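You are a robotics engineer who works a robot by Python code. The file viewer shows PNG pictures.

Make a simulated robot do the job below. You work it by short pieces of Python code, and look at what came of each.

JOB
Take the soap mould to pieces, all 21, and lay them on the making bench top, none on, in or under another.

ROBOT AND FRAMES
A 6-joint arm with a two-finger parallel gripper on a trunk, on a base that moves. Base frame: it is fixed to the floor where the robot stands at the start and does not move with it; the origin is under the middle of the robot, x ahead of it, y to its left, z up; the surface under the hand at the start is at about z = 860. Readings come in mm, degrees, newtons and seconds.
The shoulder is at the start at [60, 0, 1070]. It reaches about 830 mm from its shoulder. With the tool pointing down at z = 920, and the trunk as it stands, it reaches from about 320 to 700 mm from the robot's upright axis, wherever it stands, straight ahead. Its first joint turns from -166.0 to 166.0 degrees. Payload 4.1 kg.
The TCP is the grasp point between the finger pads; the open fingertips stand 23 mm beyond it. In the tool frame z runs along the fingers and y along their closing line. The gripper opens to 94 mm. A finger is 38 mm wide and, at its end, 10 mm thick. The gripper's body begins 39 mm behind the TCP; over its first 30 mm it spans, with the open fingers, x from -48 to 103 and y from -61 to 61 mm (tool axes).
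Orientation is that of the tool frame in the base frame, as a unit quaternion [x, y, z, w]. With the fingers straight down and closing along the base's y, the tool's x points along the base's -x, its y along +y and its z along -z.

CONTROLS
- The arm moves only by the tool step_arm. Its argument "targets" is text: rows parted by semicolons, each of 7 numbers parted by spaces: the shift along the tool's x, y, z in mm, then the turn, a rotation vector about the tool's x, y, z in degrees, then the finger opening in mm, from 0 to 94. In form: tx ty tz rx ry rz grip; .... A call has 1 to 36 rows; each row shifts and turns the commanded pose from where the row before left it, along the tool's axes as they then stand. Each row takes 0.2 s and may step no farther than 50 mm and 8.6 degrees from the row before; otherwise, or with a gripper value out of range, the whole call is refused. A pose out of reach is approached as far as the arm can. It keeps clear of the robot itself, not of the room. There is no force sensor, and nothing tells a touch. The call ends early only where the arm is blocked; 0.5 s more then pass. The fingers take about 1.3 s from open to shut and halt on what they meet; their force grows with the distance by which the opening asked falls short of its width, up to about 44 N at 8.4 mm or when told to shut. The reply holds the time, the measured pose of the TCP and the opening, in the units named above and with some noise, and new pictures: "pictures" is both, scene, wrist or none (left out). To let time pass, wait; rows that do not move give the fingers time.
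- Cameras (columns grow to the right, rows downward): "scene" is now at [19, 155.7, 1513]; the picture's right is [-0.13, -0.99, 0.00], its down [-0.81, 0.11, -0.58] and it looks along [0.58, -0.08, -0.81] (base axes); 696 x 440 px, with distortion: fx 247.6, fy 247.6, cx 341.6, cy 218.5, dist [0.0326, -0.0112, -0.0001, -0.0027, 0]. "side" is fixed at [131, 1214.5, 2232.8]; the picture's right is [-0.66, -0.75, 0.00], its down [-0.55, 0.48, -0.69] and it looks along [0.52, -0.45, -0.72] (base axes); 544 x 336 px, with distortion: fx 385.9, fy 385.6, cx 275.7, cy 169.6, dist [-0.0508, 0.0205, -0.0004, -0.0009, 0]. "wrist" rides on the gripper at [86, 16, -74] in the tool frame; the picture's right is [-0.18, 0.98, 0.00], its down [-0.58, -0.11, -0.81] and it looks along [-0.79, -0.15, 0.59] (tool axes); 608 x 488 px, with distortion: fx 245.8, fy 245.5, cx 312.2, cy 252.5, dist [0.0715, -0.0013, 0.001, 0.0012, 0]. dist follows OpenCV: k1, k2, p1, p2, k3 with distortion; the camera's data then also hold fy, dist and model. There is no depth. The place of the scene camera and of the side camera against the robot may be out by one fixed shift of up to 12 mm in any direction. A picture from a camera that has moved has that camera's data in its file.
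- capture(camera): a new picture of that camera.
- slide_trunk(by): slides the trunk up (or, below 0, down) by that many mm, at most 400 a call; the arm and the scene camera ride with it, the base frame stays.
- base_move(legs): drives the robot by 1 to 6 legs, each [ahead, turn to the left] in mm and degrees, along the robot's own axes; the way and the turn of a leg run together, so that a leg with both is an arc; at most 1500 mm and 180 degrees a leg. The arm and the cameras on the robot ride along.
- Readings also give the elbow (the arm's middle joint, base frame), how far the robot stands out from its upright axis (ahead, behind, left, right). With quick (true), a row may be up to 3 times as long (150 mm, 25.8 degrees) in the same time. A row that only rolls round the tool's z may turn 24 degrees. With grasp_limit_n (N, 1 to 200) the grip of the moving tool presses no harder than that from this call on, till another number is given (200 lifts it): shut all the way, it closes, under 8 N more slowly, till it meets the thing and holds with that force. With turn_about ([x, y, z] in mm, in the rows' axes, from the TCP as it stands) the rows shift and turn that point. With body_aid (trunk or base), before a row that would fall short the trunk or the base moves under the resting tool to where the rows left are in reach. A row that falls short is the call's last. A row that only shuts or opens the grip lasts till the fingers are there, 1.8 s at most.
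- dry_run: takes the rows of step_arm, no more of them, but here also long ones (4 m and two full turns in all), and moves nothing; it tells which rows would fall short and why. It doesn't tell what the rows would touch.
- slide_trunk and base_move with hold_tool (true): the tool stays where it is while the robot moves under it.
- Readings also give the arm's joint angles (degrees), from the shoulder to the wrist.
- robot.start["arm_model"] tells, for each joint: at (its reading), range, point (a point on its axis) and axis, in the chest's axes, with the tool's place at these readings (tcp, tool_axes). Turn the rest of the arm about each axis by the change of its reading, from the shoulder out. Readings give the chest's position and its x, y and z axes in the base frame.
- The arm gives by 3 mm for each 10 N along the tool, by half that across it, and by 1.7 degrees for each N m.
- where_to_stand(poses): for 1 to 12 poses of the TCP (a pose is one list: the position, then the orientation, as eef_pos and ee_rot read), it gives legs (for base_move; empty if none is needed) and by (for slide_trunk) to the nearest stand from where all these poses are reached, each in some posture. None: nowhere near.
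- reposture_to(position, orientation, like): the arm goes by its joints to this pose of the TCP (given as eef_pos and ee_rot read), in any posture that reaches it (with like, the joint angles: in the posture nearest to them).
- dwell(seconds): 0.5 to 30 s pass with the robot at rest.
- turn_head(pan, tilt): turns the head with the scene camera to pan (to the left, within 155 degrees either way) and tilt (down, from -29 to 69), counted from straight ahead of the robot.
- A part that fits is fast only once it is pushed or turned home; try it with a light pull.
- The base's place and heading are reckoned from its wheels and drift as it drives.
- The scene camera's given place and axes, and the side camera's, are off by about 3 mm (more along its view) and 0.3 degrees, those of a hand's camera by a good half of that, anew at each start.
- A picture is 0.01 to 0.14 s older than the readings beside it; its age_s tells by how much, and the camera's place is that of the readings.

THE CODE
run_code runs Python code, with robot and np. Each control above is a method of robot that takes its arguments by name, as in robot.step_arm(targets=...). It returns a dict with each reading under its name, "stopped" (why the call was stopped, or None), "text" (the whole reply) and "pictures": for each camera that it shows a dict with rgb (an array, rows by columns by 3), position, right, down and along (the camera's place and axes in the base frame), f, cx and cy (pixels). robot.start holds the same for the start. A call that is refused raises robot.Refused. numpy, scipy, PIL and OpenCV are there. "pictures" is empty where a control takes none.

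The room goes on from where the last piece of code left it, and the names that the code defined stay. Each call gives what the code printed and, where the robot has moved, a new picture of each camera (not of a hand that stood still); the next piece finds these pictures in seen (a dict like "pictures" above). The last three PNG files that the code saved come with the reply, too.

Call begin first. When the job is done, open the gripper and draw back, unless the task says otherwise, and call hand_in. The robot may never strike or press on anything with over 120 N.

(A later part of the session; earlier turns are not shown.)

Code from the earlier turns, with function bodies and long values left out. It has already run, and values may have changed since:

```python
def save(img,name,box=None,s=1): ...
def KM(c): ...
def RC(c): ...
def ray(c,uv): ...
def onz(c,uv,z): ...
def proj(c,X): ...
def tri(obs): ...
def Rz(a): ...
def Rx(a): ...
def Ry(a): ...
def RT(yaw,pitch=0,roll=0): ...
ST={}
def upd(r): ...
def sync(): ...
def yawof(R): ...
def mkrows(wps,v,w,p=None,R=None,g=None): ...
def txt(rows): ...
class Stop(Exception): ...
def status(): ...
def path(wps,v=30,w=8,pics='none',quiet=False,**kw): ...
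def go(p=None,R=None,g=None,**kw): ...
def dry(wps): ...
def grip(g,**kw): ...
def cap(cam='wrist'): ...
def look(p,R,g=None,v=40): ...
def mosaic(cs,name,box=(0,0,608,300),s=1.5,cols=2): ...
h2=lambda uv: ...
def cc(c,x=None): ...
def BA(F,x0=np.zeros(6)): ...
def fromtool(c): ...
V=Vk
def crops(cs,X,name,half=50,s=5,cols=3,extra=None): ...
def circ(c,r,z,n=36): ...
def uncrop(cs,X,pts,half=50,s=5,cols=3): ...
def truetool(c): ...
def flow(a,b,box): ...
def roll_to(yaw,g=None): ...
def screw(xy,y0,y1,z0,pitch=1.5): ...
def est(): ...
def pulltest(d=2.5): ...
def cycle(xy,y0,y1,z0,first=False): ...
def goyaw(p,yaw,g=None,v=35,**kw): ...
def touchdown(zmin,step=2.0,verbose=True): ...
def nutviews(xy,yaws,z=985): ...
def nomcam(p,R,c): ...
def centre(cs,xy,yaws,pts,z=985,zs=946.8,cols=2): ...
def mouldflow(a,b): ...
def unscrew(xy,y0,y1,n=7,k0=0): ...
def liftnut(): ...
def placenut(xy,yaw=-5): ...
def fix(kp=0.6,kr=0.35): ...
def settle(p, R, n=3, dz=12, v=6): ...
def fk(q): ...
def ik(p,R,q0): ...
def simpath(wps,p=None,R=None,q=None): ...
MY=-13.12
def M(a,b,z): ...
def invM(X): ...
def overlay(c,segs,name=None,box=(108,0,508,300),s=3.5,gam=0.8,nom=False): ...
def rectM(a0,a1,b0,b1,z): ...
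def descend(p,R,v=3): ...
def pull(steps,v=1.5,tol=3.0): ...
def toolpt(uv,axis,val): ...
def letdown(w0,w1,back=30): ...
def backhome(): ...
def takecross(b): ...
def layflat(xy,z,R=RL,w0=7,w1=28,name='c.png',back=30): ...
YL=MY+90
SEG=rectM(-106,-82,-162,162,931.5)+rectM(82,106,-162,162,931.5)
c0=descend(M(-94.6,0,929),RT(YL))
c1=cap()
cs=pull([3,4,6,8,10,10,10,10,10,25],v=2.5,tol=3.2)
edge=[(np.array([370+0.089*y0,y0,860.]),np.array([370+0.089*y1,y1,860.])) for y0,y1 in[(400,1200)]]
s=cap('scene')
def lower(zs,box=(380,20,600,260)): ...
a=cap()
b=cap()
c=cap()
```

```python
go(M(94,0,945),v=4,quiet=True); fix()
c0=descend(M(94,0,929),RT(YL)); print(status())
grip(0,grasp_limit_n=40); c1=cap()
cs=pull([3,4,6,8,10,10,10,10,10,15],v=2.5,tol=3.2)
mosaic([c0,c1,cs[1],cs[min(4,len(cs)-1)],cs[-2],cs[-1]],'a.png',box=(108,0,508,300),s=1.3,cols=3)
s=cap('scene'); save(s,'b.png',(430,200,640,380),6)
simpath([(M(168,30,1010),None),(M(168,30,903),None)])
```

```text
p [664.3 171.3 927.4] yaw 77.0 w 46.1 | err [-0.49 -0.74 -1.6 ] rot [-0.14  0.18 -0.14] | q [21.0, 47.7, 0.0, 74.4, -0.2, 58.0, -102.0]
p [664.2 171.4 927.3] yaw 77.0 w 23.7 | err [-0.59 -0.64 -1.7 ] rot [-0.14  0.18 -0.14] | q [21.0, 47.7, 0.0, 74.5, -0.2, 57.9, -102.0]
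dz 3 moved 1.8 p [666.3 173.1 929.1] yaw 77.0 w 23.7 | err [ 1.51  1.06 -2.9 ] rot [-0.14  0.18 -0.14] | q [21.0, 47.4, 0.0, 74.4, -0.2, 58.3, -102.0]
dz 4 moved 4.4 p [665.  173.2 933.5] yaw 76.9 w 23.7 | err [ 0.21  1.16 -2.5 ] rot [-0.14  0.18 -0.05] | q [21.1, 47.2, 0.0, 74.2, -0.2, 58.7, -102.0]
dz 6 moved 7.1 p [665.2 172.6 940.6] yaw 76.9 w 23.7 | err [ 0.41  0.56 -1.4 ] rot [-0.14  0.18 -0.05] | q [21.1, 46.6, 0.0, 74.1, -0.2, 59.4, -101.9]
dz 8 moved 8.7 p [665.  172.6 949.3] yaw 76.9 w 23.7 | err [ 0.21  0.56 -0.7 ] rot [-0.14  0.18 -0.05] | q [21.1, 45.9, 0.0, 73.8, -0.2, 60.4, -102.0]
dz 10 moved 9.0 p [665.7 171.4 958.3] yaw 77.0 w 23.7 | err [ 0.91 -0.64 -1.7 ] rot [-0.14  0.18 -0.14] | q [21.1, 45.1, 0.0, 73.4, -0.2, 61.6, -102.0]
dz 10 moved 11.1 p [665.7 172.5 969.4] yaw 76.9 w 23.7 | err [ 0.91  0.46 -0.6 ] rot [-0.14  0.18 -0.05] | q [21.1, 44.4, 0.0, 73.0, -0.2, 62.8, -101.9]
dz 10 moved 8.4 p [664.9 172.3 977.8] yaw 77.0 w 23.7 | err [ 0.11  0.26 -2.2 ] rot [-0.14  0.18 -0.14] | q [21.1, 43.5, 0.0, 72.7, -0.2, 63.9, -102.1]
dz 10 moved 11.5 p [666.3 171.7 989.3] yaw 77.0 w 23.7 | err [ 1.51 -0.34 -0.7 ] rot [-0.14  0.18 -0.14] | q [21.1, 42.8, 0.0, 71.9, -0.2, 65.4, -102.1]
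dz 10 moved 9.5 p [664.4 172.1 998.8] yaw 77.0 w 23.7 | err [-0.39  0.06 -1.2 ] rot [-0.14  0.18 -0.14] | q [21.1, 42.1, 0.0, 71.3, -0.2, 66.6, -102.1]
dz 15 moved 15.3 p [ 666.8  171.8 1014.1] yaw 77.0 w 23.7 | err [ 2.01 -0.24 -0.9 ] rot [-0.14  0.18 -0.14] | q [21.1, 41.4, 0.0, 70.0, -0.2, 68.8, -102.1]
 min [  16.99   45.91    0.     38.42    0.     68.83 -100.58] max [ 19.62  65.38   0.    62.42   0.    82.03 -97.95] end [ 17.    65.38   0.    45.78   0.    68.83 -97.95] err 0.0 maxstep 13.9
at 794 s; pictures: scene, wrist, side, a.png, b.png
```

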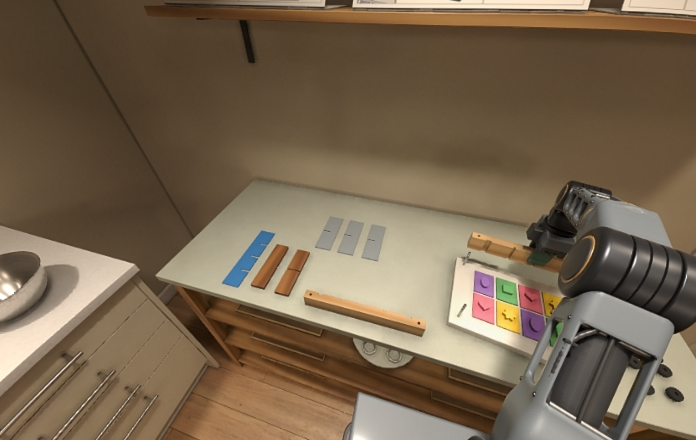

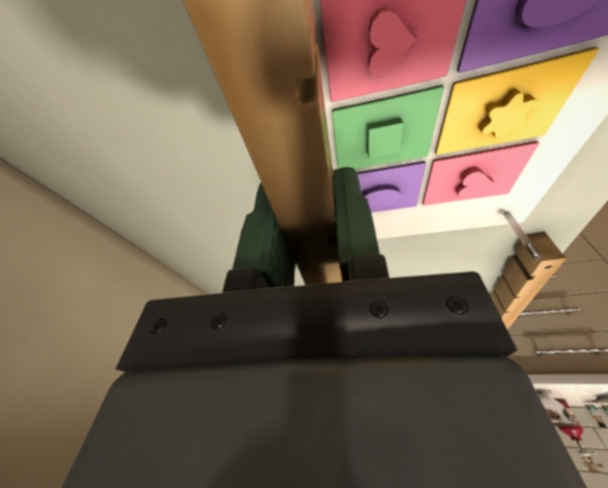

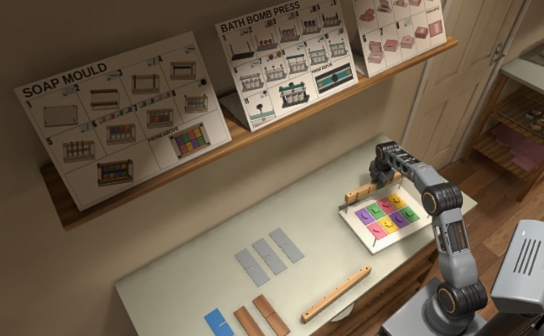

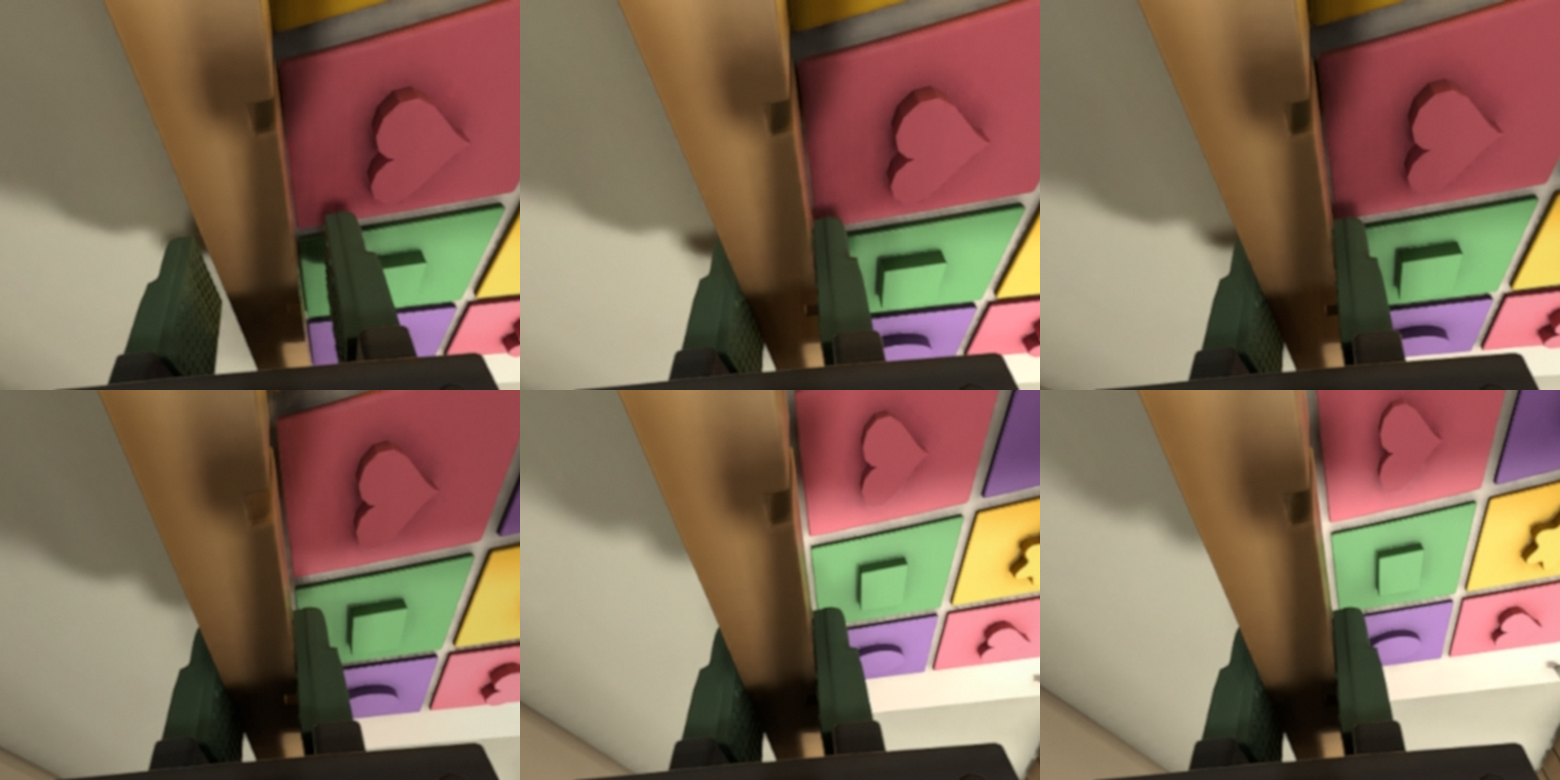

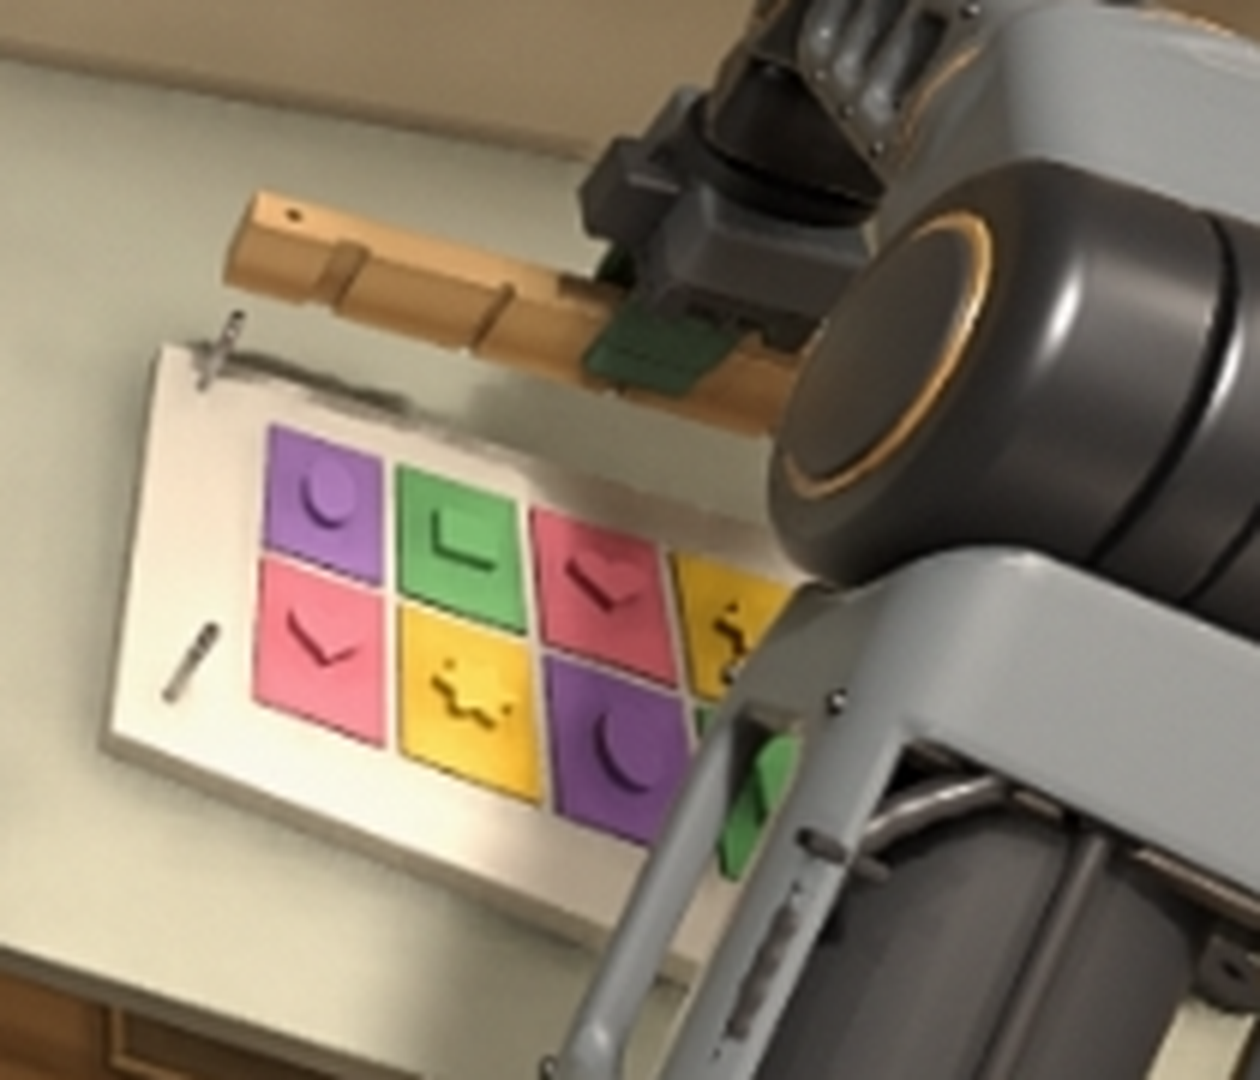

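```python
go(M(168,35,1012),v=12,quiet=True); fix()
go(M(168,35,960),v=12,quiet=True); fix()
settle(M(168,35,912),RT(YL),dz=24); print(status()); c=cap()
fix(); lower([908,906,904,902.5],box=(400,20,600,220))
fix(); a0=cap(); grip(42); a=cap(); go(ST['cp']+[0,0,45],v=6,quiet=True); b=cap(); fix()
go(M(140,30,1010),v=20,quiet=True); fix()
mosaic([c,a0,a,b],'a.png',box=(108,0,608,300),s=1.5,cols=2)
n2=len(V)
goyaw(M(20,60,1000),MY,60,quiet=True); fix()
look(M(10,58,975),RT(MY,12),94); fix()
look(M(10,-58,975),RT(MY,12)); fix()
look(M(75,-58,975),RT(MY,12)); fix()
look(M(75,58,975),RT(MY,12)); fix()
mosaic(V[n2:n2+2],'b.png',s=2,cols=1);mosaic(V[n2+2:],'c.png',s=2,cols=1)
```

```text
p [744.9 189.7 911.8] yaw 76.9 w 23.7 | err [ 0.1   0.37 -0.2 ] rot [ 0.16 -0.02 -0.05] | q [16.6, 64.2, 0.0, 46.3, 0.1, 69.3, -97.8]
cmd 908.0 z 907.5 [1.71 3.86] | cmd 906.0 z 905.4 [4.14 3.16] | cmd 904.0 z 904.3 [2.78 3.57] | cmd 902.5 z 902.4 [-1.52  2.91] | 
p [745.2 188.8 902.6] yaw 76.6 w 41.7 | err [ 0.55 -0.09  0.15] rot [-0.06  0.06  0.21] | q [16.6, 65.3, 0.0, 45.9, -0.1, 68.9, -97.3]
17 p [596.9 248.1 975.4] yaw -13.2 w 93.8 | err [0.75 0.5  0.4 ] rot [0.02 0.24 0.05] | q [15.8, 34.0, 0.0, 90.3, -1.5, 67.8, -6.0]
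18 p [569.1 134.4 972.9] yaw -13.0 w 93.8 | err [-0.72 -0.22 -2.1 ] rot [-0.2   0.27 -0.09] | q [28.5, 38.6, 0.0, 82.9, -4.1, 70.1, -17.7]
19 p [631.6 119.  975.7] yaw -13.2 w 93.8 | err [-1.52 -0.87  0.7 ] rot [-0.1   0.26  0.03] | q [26.4, 50.8, 0.0, 60.8, -3.6, 80.2, -16.4]
20 p [658.8 232.4 976.8] yaw -13.2 w 93.8 | err [-0.65 -0.44  1.8 ] rot [0.02 0.24 0.05] | q [15.0, 45.7, 0.0, 70.0, -1.4, 76.4, -5.5]
at 815 s; pictures: scene, wrist, side, a.png, b.png, c.png
```

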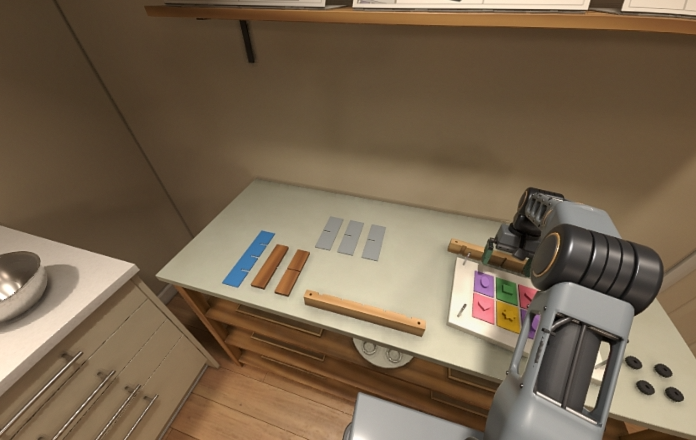

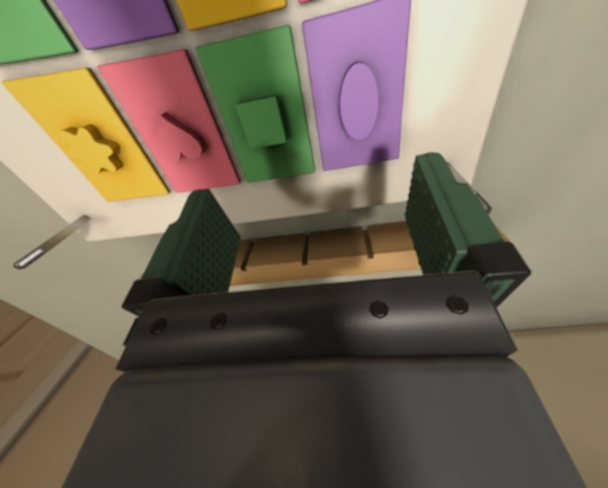

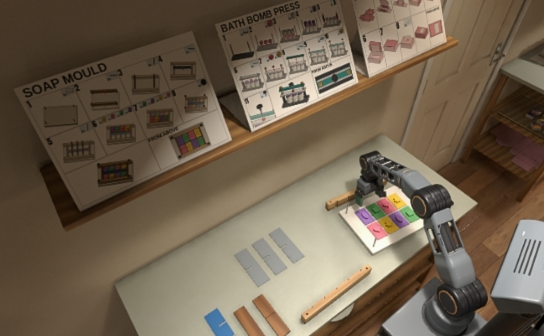

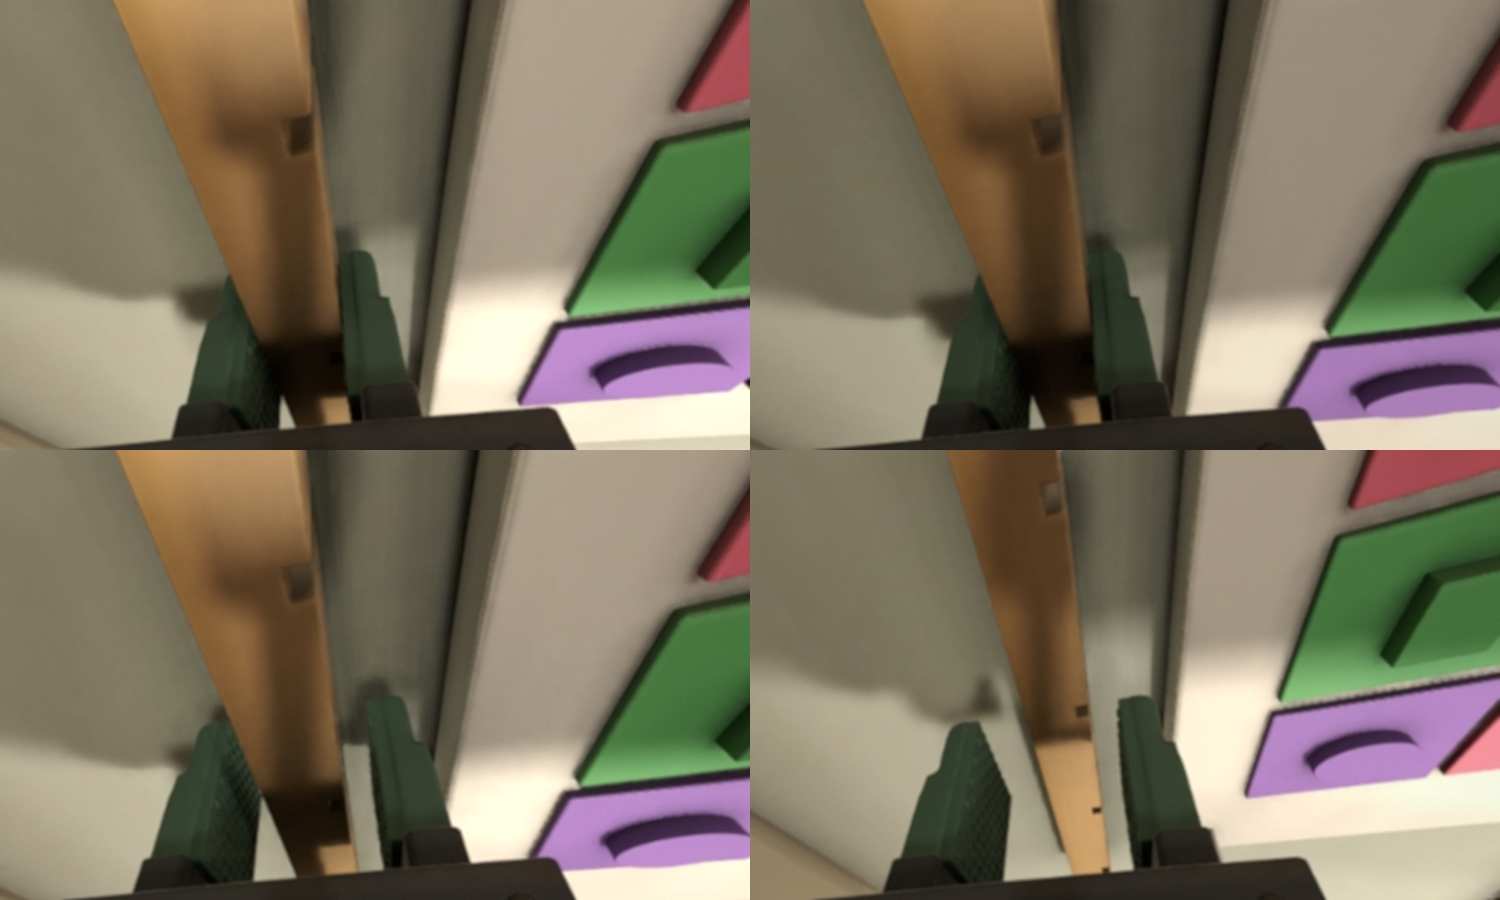

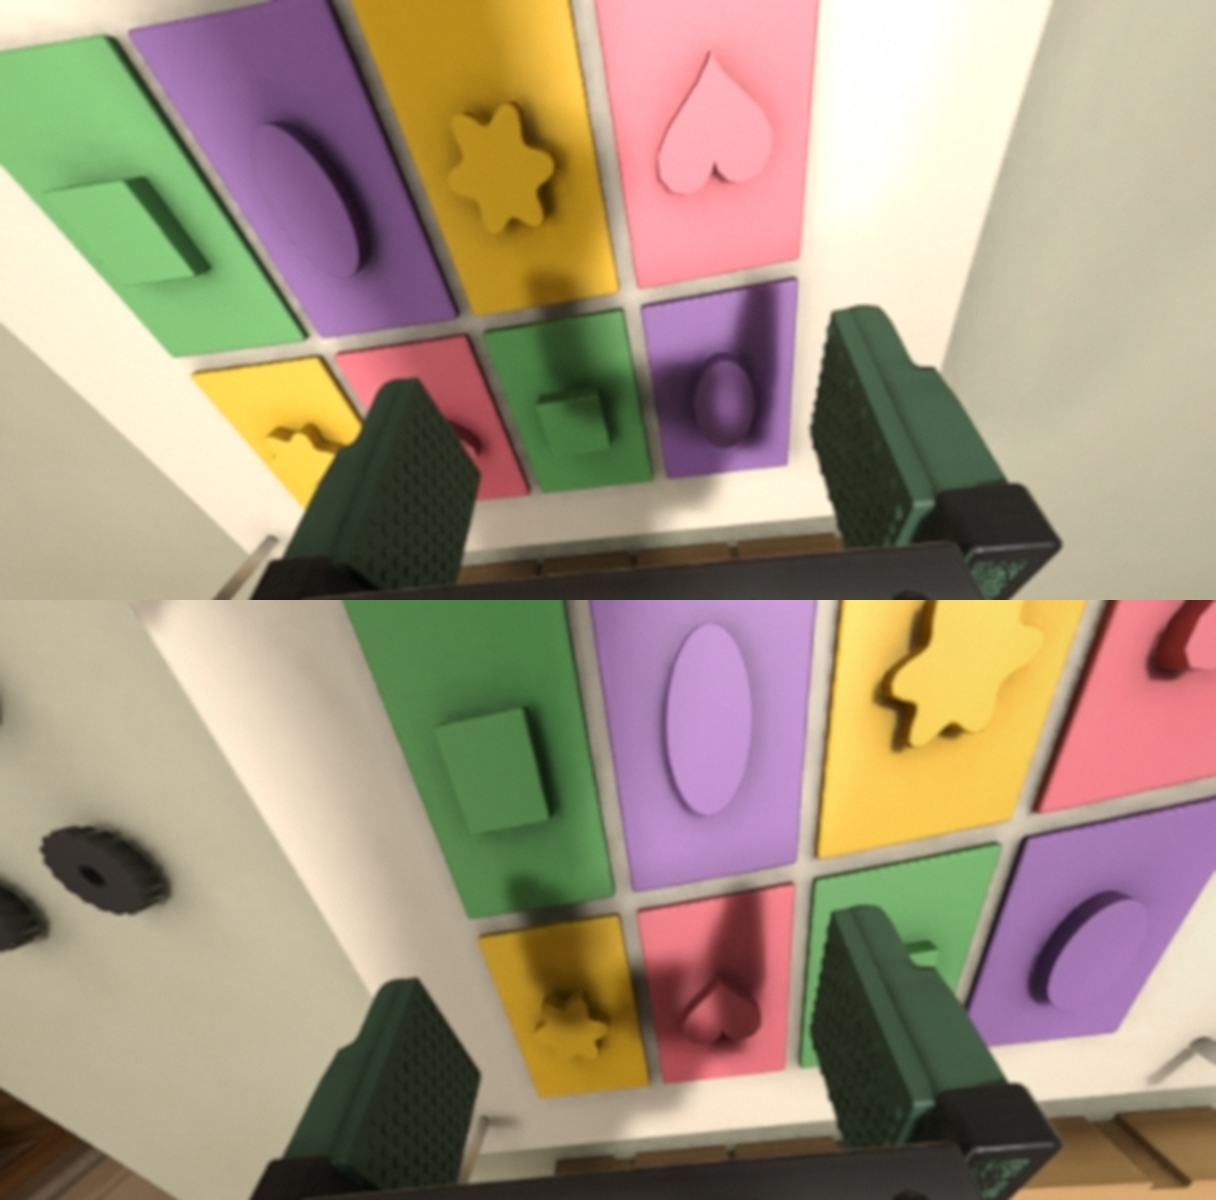

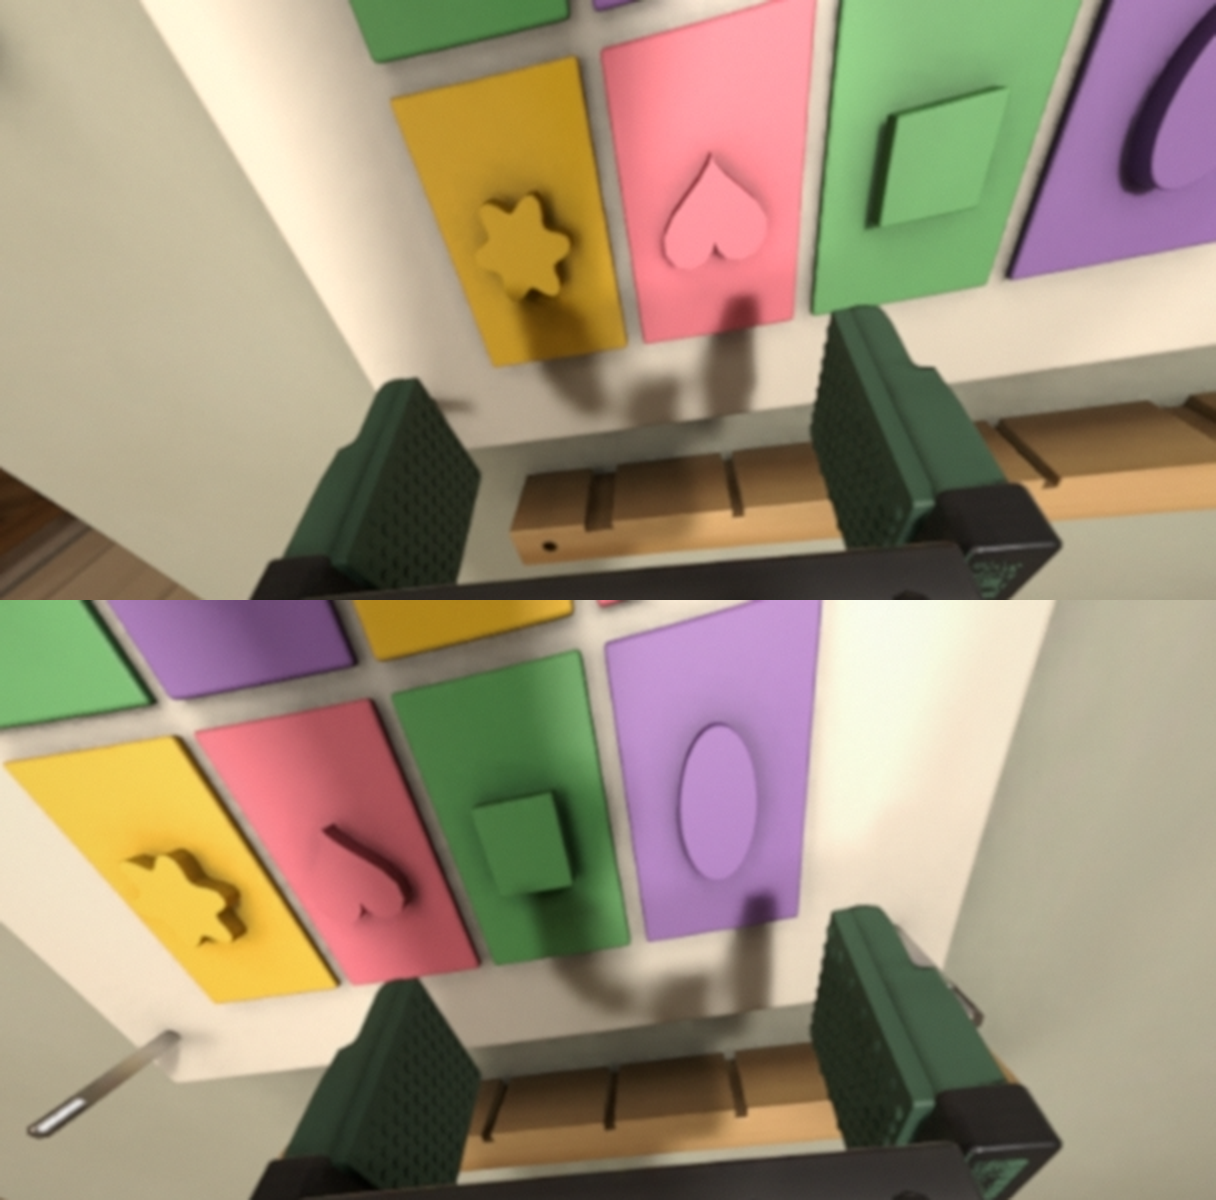

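```python
T={'pur_nr':{17:(641,306),18:(1026,239),20:(605,46)},'pur_fr':{17:(667,478),19:(1011,277),20:(647,341)},'pur_fl':{17:(788,463),18:(1117,429),20:(797,315)},
'gr_nr':{17:(484,332),18:(814,279),20:(392,94)},'gr_nl':{17:(622,310),18:(998,243),20:(580,51)},'gr_fr':{17:(541,493),19:(814,315),20:(496,365)},'gr_fl':{17:(651,480),19:(985,285),20:(628,342)},
'ye_nr':{17:(192,377),18:(479,337),19:(391,100),20:(5,164)},'ye_fl':{18:(648,484),19:(626,344),20:(334,388)},
'sq_nl':{17:(598,393),19:(1005,90),20:(552,194)},'sq_nr':{17:(538,402),19:(897,118),20:(473,210)},'sq_fr':{17:(551,455),19:(881,226),20:(503,296)},'sq_fl':{17:(609,448),19:(977,205),20:(571,285)},
'htip':{18:(722,383),19:(712,158),20:(323,232)},
'fsq_nr':{17:(45,193),18:(437,128)},'fsq_nl':{17:(132,179),18:(523,110)},'fsq_fl':{17:(196,275),18:(548,218)},'fsq_fr':{17:(120,285),18:(475,234)},
'fg_fr':{17:(174,356),18:(470,318),19:(376,61)},'fg_fl':{17:(302,337),18:(611,293),20:(149,102)}}
for n,o in T.items():
    X,e=tri([(cc(V[i]),h2(uv)) for i,uv in o.items()]); print(n,invM(X),e)
for nm,i,pts in [('fheart',17,[(712,53),(658,160),(772,130),(680,195),(745,183)]),('fstar',17,[(451,177),(553,165),(456,117),(510,104),(495,233),(537,226)]),('foval',18,[(711,25),(707,215),(667,125),(752,112)]),
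  ('bstar',19,[(475,255),(569,244),(481,204),(531,196),(517,298),(554,294)]),('bheart',19,[(712,158),(664,238),(767,222)]),('boval',20,[(719,125),(717,279),(680,208),(757,198)])]:
    print(nm,[invM(onz(cc(V[i]),h2(uv),896))[:2] for uv in pts])
```

```text
pur_nr [  3.63  62.13 890.47] [1.06, 0.83, 0.68]
pur_fr [ 79.98  61.86 891.85] [0.34, 0.44, 0.62]
pur_fl [ 79.84 114.48 891.87] [0.44, 0.5, 0.71]
gr_nr [  3.33   3.26 889.89] [0.63, 0.55, 0.55]
gr_nl [  3.58  55.34 889.91] [0.43, 0.42, 0.32]
gr_fr [ 79.98   3.06 892.26] [1.03, 0.59, 0.82]
gr_fl [ 79.99  54.74 892.02] [0.5, 1.19, 0.54]
ye_nr [   3.27 -113.63  891.19] [0.2, 0.63, 0.81, 0.39]
ye_fl [ 79.36 -62.59 892.71] [0.4, 0.57, 0.98]
sq_nl [ 30.11  41.37 897.99] [0.82, 1.04, 0.49]
sq_nr [ 30.01  17.3  898.44] [0.82, 0.82, 0.85]
sq_fr [ 53.8   17.11 900.63] [1.49, 0.81, 1.32]
sq_fl [ 53.8   41.07 901.09] [0.84, 0.75, 0.88]
htip [ 28.75 -28.85 902.01] [0.75, 1.1, 0.46]
fsq_nr [-54.53 -98.56 900.77] [1.45, 1.36]
fsq_nl [-54.33 -76.15 896.33] [1.74, 1.72]
fsq_fl [-30.42 -76.03 899.44] [0.53, 0.54]
fsq_fr [-31.1  -97.28 903.81] [1.37, 1.33]
fg_fr [  -4.31 -113.95  890.76] [1.03, 0.97, 0.28]
fg_fl [ -4.2  -63.29 889.83] [1.38, 0.72, 1.21]
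fheart [array([-55.17,  88.96]), array([-37.09,  73.22]), array([-37.63, 103.97]), array([-27.93,  78.49]), array([-27.32,  96.96])]
fstar [array([-43.17,  13.86]), array([-41.13,  43.77]), array([-55.12,  20.91]), array([-55.26,  36.18]), array([-27.88,  21.22]), array([-27.6 ,  34.68])]
foval [array([-59.93, -27.3 ]), array([-22.2 , -30.19]), array([-44.28, -39.45]), array([-42.69, -17.61])]
bstar [array([  41.21, -104.81]), array([ 42.98, -74.13]), array([ 28.5 , -97.53]), array([ 28.98, -82.02]), array([ 55.9 , -95.87]), array([ 56.65, -83.03])]
bheart [array([ 29.4 , -28.93]), array([ 46.42, -44.47]), array([ 47.86, -13.55])]
boval [array([23.75, 89.6 ]), array([62.13, 87.5 ]), array([40.47, 77.59]), array([42.13, 99.82])]
at 815 s; pictures: none, as the robot has not moved
```

```python
go(M(60,30,1000),RT(MY),44,quiet=True); ST['yaw']=MY; fix()
go(M(-42,-87.5,985),RT(MY),44,quiet=True); fix()
settle(M(-42,-87.5,924),RT(MY),dz=30); c=cap(); print(status())
overlay(c,rectM(-54,-30,-99.5,-75.5,898)+rectM(-80,-4,-114,-62,890),'b.png',box=(188,60,438,300),s=4)
fix(); lower([920,918,916.5,915,913.5,912],box=(400,60,600,240))
c=cap(); save(c,'a.png',(188,60,438,300),4)
```

```text
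p [512.7 117.5 923. ] yaw -13.4 w 43.8 | err [ 0.22 -0.2  -1.  ] rot [0.03 0.23 0.32] | q [35.5, 32.1, 0.0, 103.3, -0.3, 44.6, -26.1]
cmd 920.0 z 919.9 [3.4  5.95] | cmd 918.0 z 918.1 [2.6 1.1] | cmd 916.5 z 916.5 [1.34 1.82] | cmd 915.0 z 915.8 [1.35 1.67] | cmd 913.5 z 914.2 [0.31 1.84] | cmd 912.0 z 914.1 [-0.5   0.04] |
at 825 s; pictures: scene, wrist, side, b.png, a.png
```

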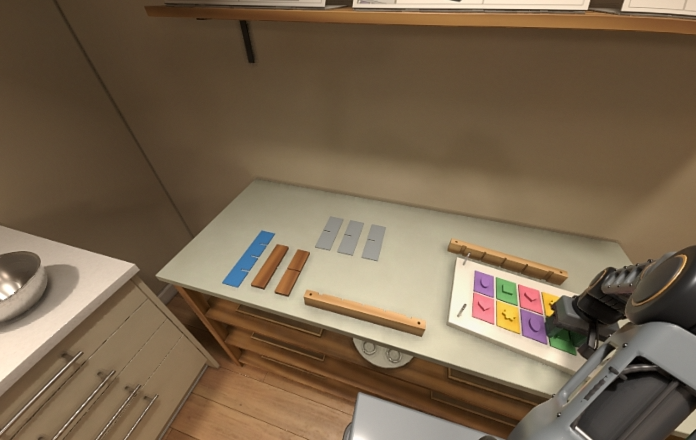

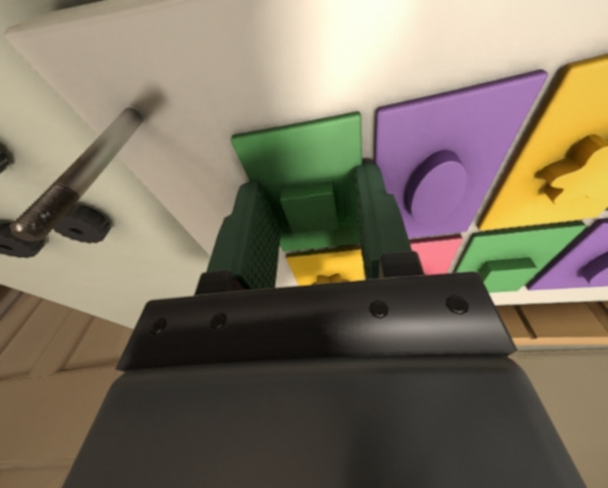

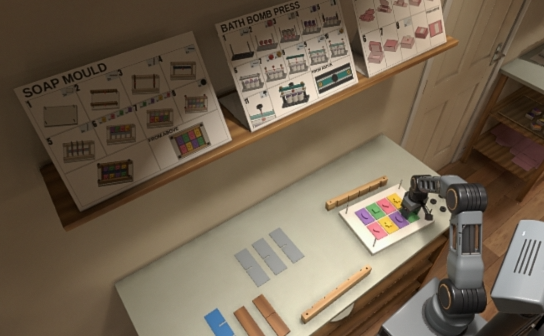

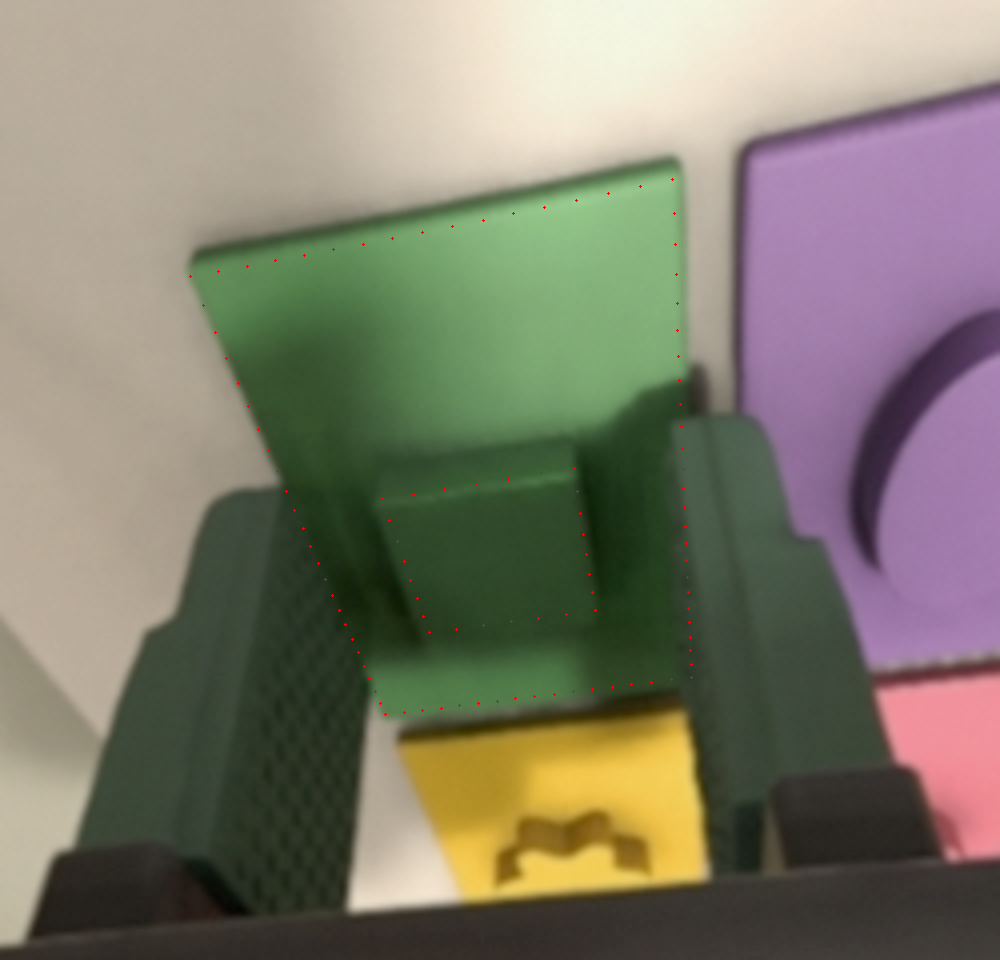

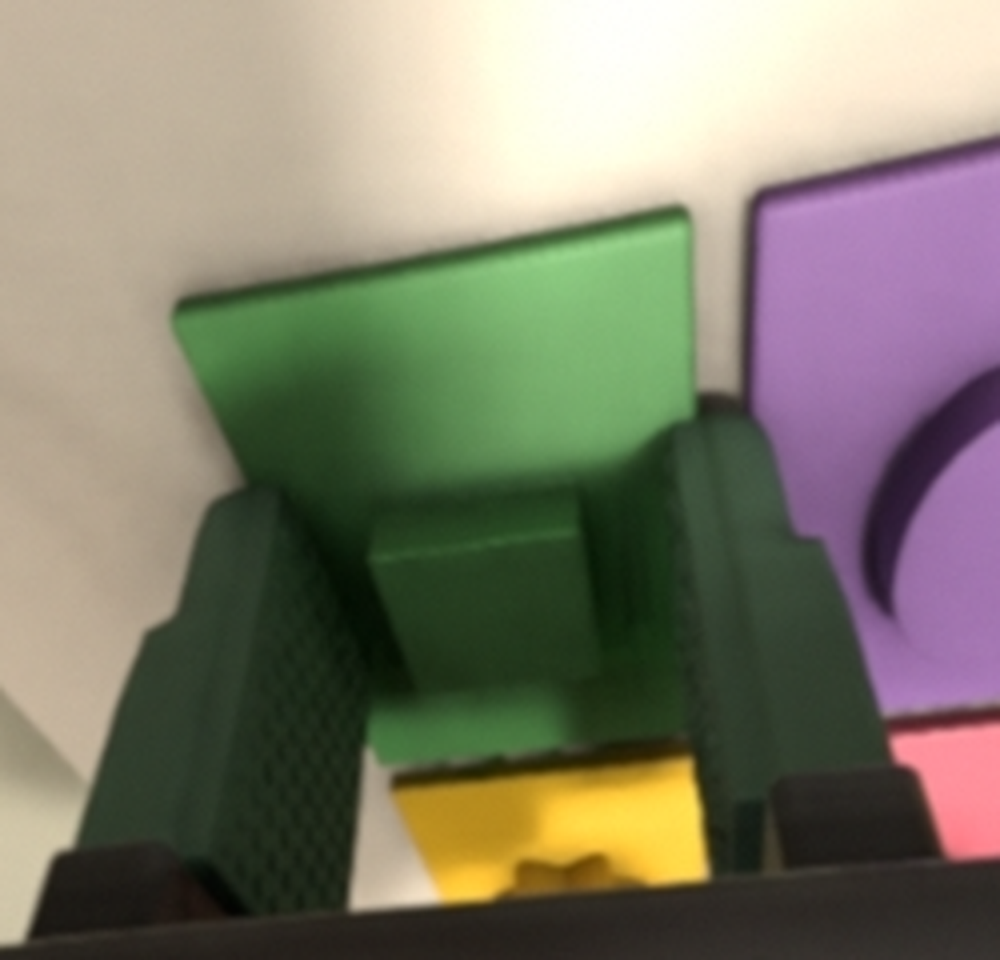

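```python
go(ST['cp']+[0,0,6],v=2); fix(); go(M(-42,-87.5,917),v=2,quiet=True); fix(); go(M(-42,-87.5,914.8),v=1.2)
c0=cap(); grip(0,grasp_limit_n=20); c1=cap()
cs=pull([4,15,55],v=5)
mosaic([c0,c1]+cs,'a.png',box=(188,60,438,300),s=2.2,cols=3)
```

```text
p [513.1 118.1 916.2] yaw -13.4 w 43.9 | err [ 0.38  0.33 -1.8 ] rot [0.01 0.16 0.21] | q [35.6, 32.8, 0.0, 103.4, -0.2, 43.8, -26.1]
p [511.9 116.7 915.4] yaw -13.4 w 43.9 | err [-0.58 -1.    0.6 ] rot [-0.05  0.12  0.09] | q [35.6, 33.1, 0.0, 103.4, -0.2, 43.5, -26.1]
p [511.9 116.7 915.2] yaw -13.4 w 24.1 | err [-0.58 -1.    0.4 ] rot [-0.05  0.12  0.09] | q [35.6, 33.1, 0.0, 103.4, -0.2, 43.5, -26.1]
dz 4 moved 3.9 p [511.1 118.2 919.1] yaw -13.4 w 24.1 | err [-1.38  0.5   0.3 ] rot [-0.05  0.12  0.09] | q [35.5, 32.6, 0.0, 103.5, -0.2, 44.0, -26.1]
dz 15 moved 15.6 p [513.7 117.2 934.7] yaw -13.4 w 24.1 | err [ 1.22 -0.5   0.9 ] rot [-0.05  0.12  0.09] | q [35.5, 31.0, 0.0, 103.1, -0.2, 46.0, -26.1]
dz 55 moved 54.8 p [513.1 118.5 989.5] yaw -13.4 w 24.1 | err [0.62 0.8  0.7 ] rot [-0.05  0.12  0.09] | q [35.4, 25.4, 0.0, 101.0, -0.2, 53.6, -26.0]
at 833 s; pictures: scene, wrist, side, a.png
```

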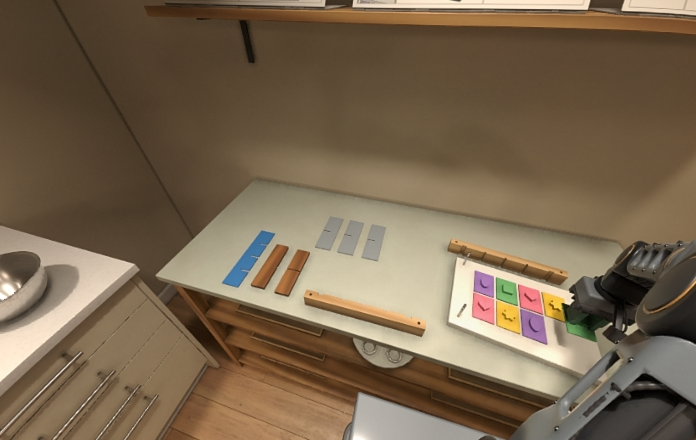

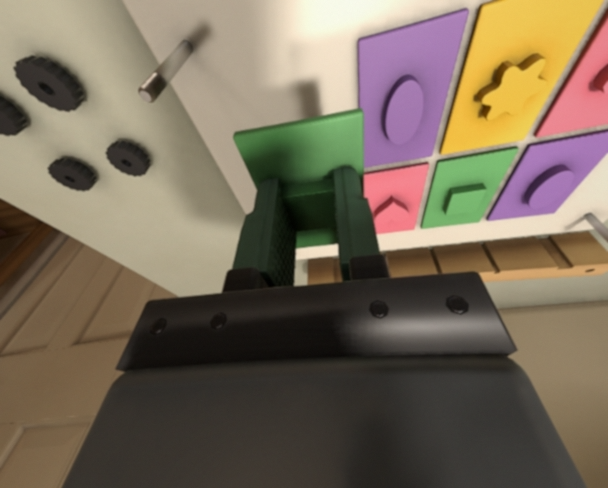

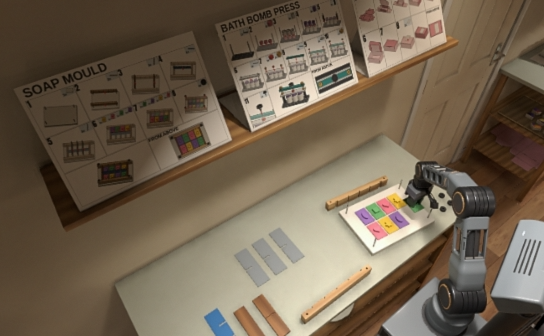

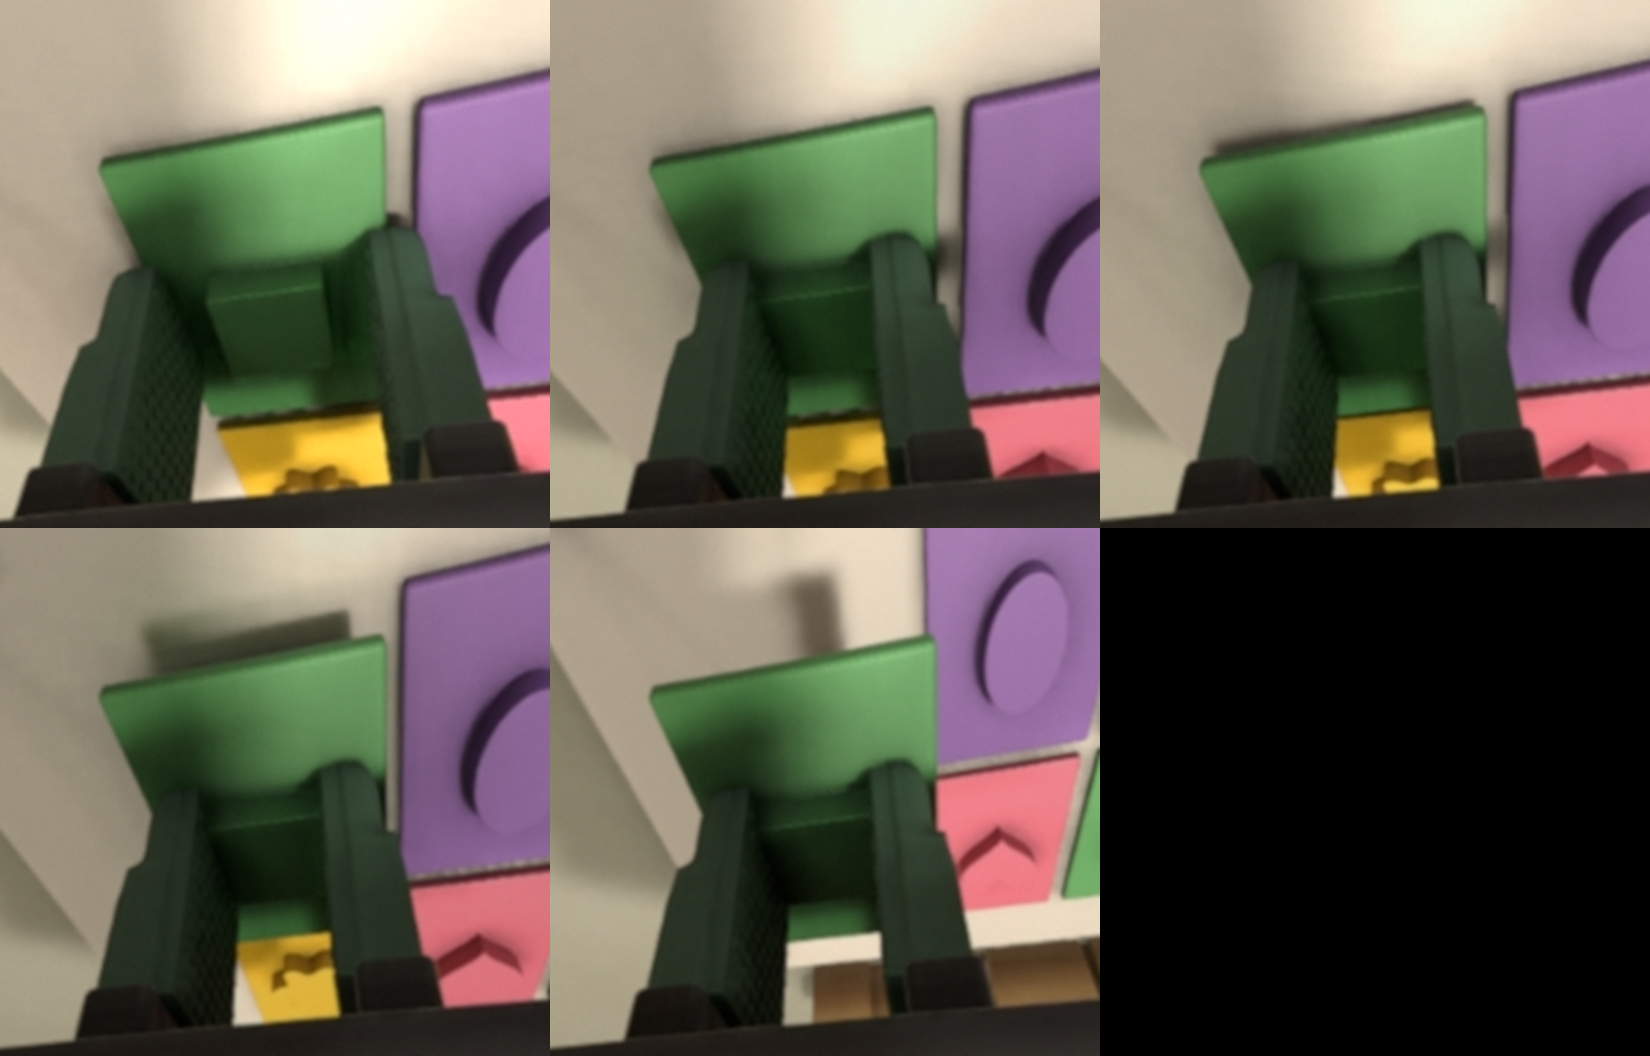

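```python
SP=[(560+0.087*(y-615),y) for y in(765,686,607,528,449)]+[(651,517),(644,437),(745,465)]
def placetile(xy,yaw,zs,verbose=True):
    go([ST['cp'][0],ST['cp'][1],1000],v=10,quiet=True)
    goyaw([*xy,1000],yaw,v=25,quiet=True); fix()
    go([*xy,930],v=20,quiet=True); fix()
    settle([*xy,895],RT(yaw),dz=18); fix(); lower(zs,box=(400,20,600,240))
    a=cap(); fix(); grip(max(40,ST['w']+12),quiet=True); b=cap(); go(ST['cp']+[0,0,12],v=3,quiet=True); fix(); go([*xy,940],v=10,quiet=True); c=cap(); fix()
    go([*xy,1000],v=20,quiet=True); return [a,b,c]
cs=placetile(SP[0],-5,[892,890,888.5,887,885.5])
mosaic(cs,'a.png',box=(158,20,468,300),s=1.8,cols=3)
```

```text
cmd 892.0 z 892.1 [1.79 4.87] | cmd 890.0 z 890.1 [0.82 2.45] | cmd 888.5 z 889.3 [2.04 0.3 ] | cmd 887.0 z 889.2 [0.65 0.08] | cmd 885.5 z 889.2 [-0.06  0.1 ] |
at 852 s; pictures: scene, wrist, side, a.png
```

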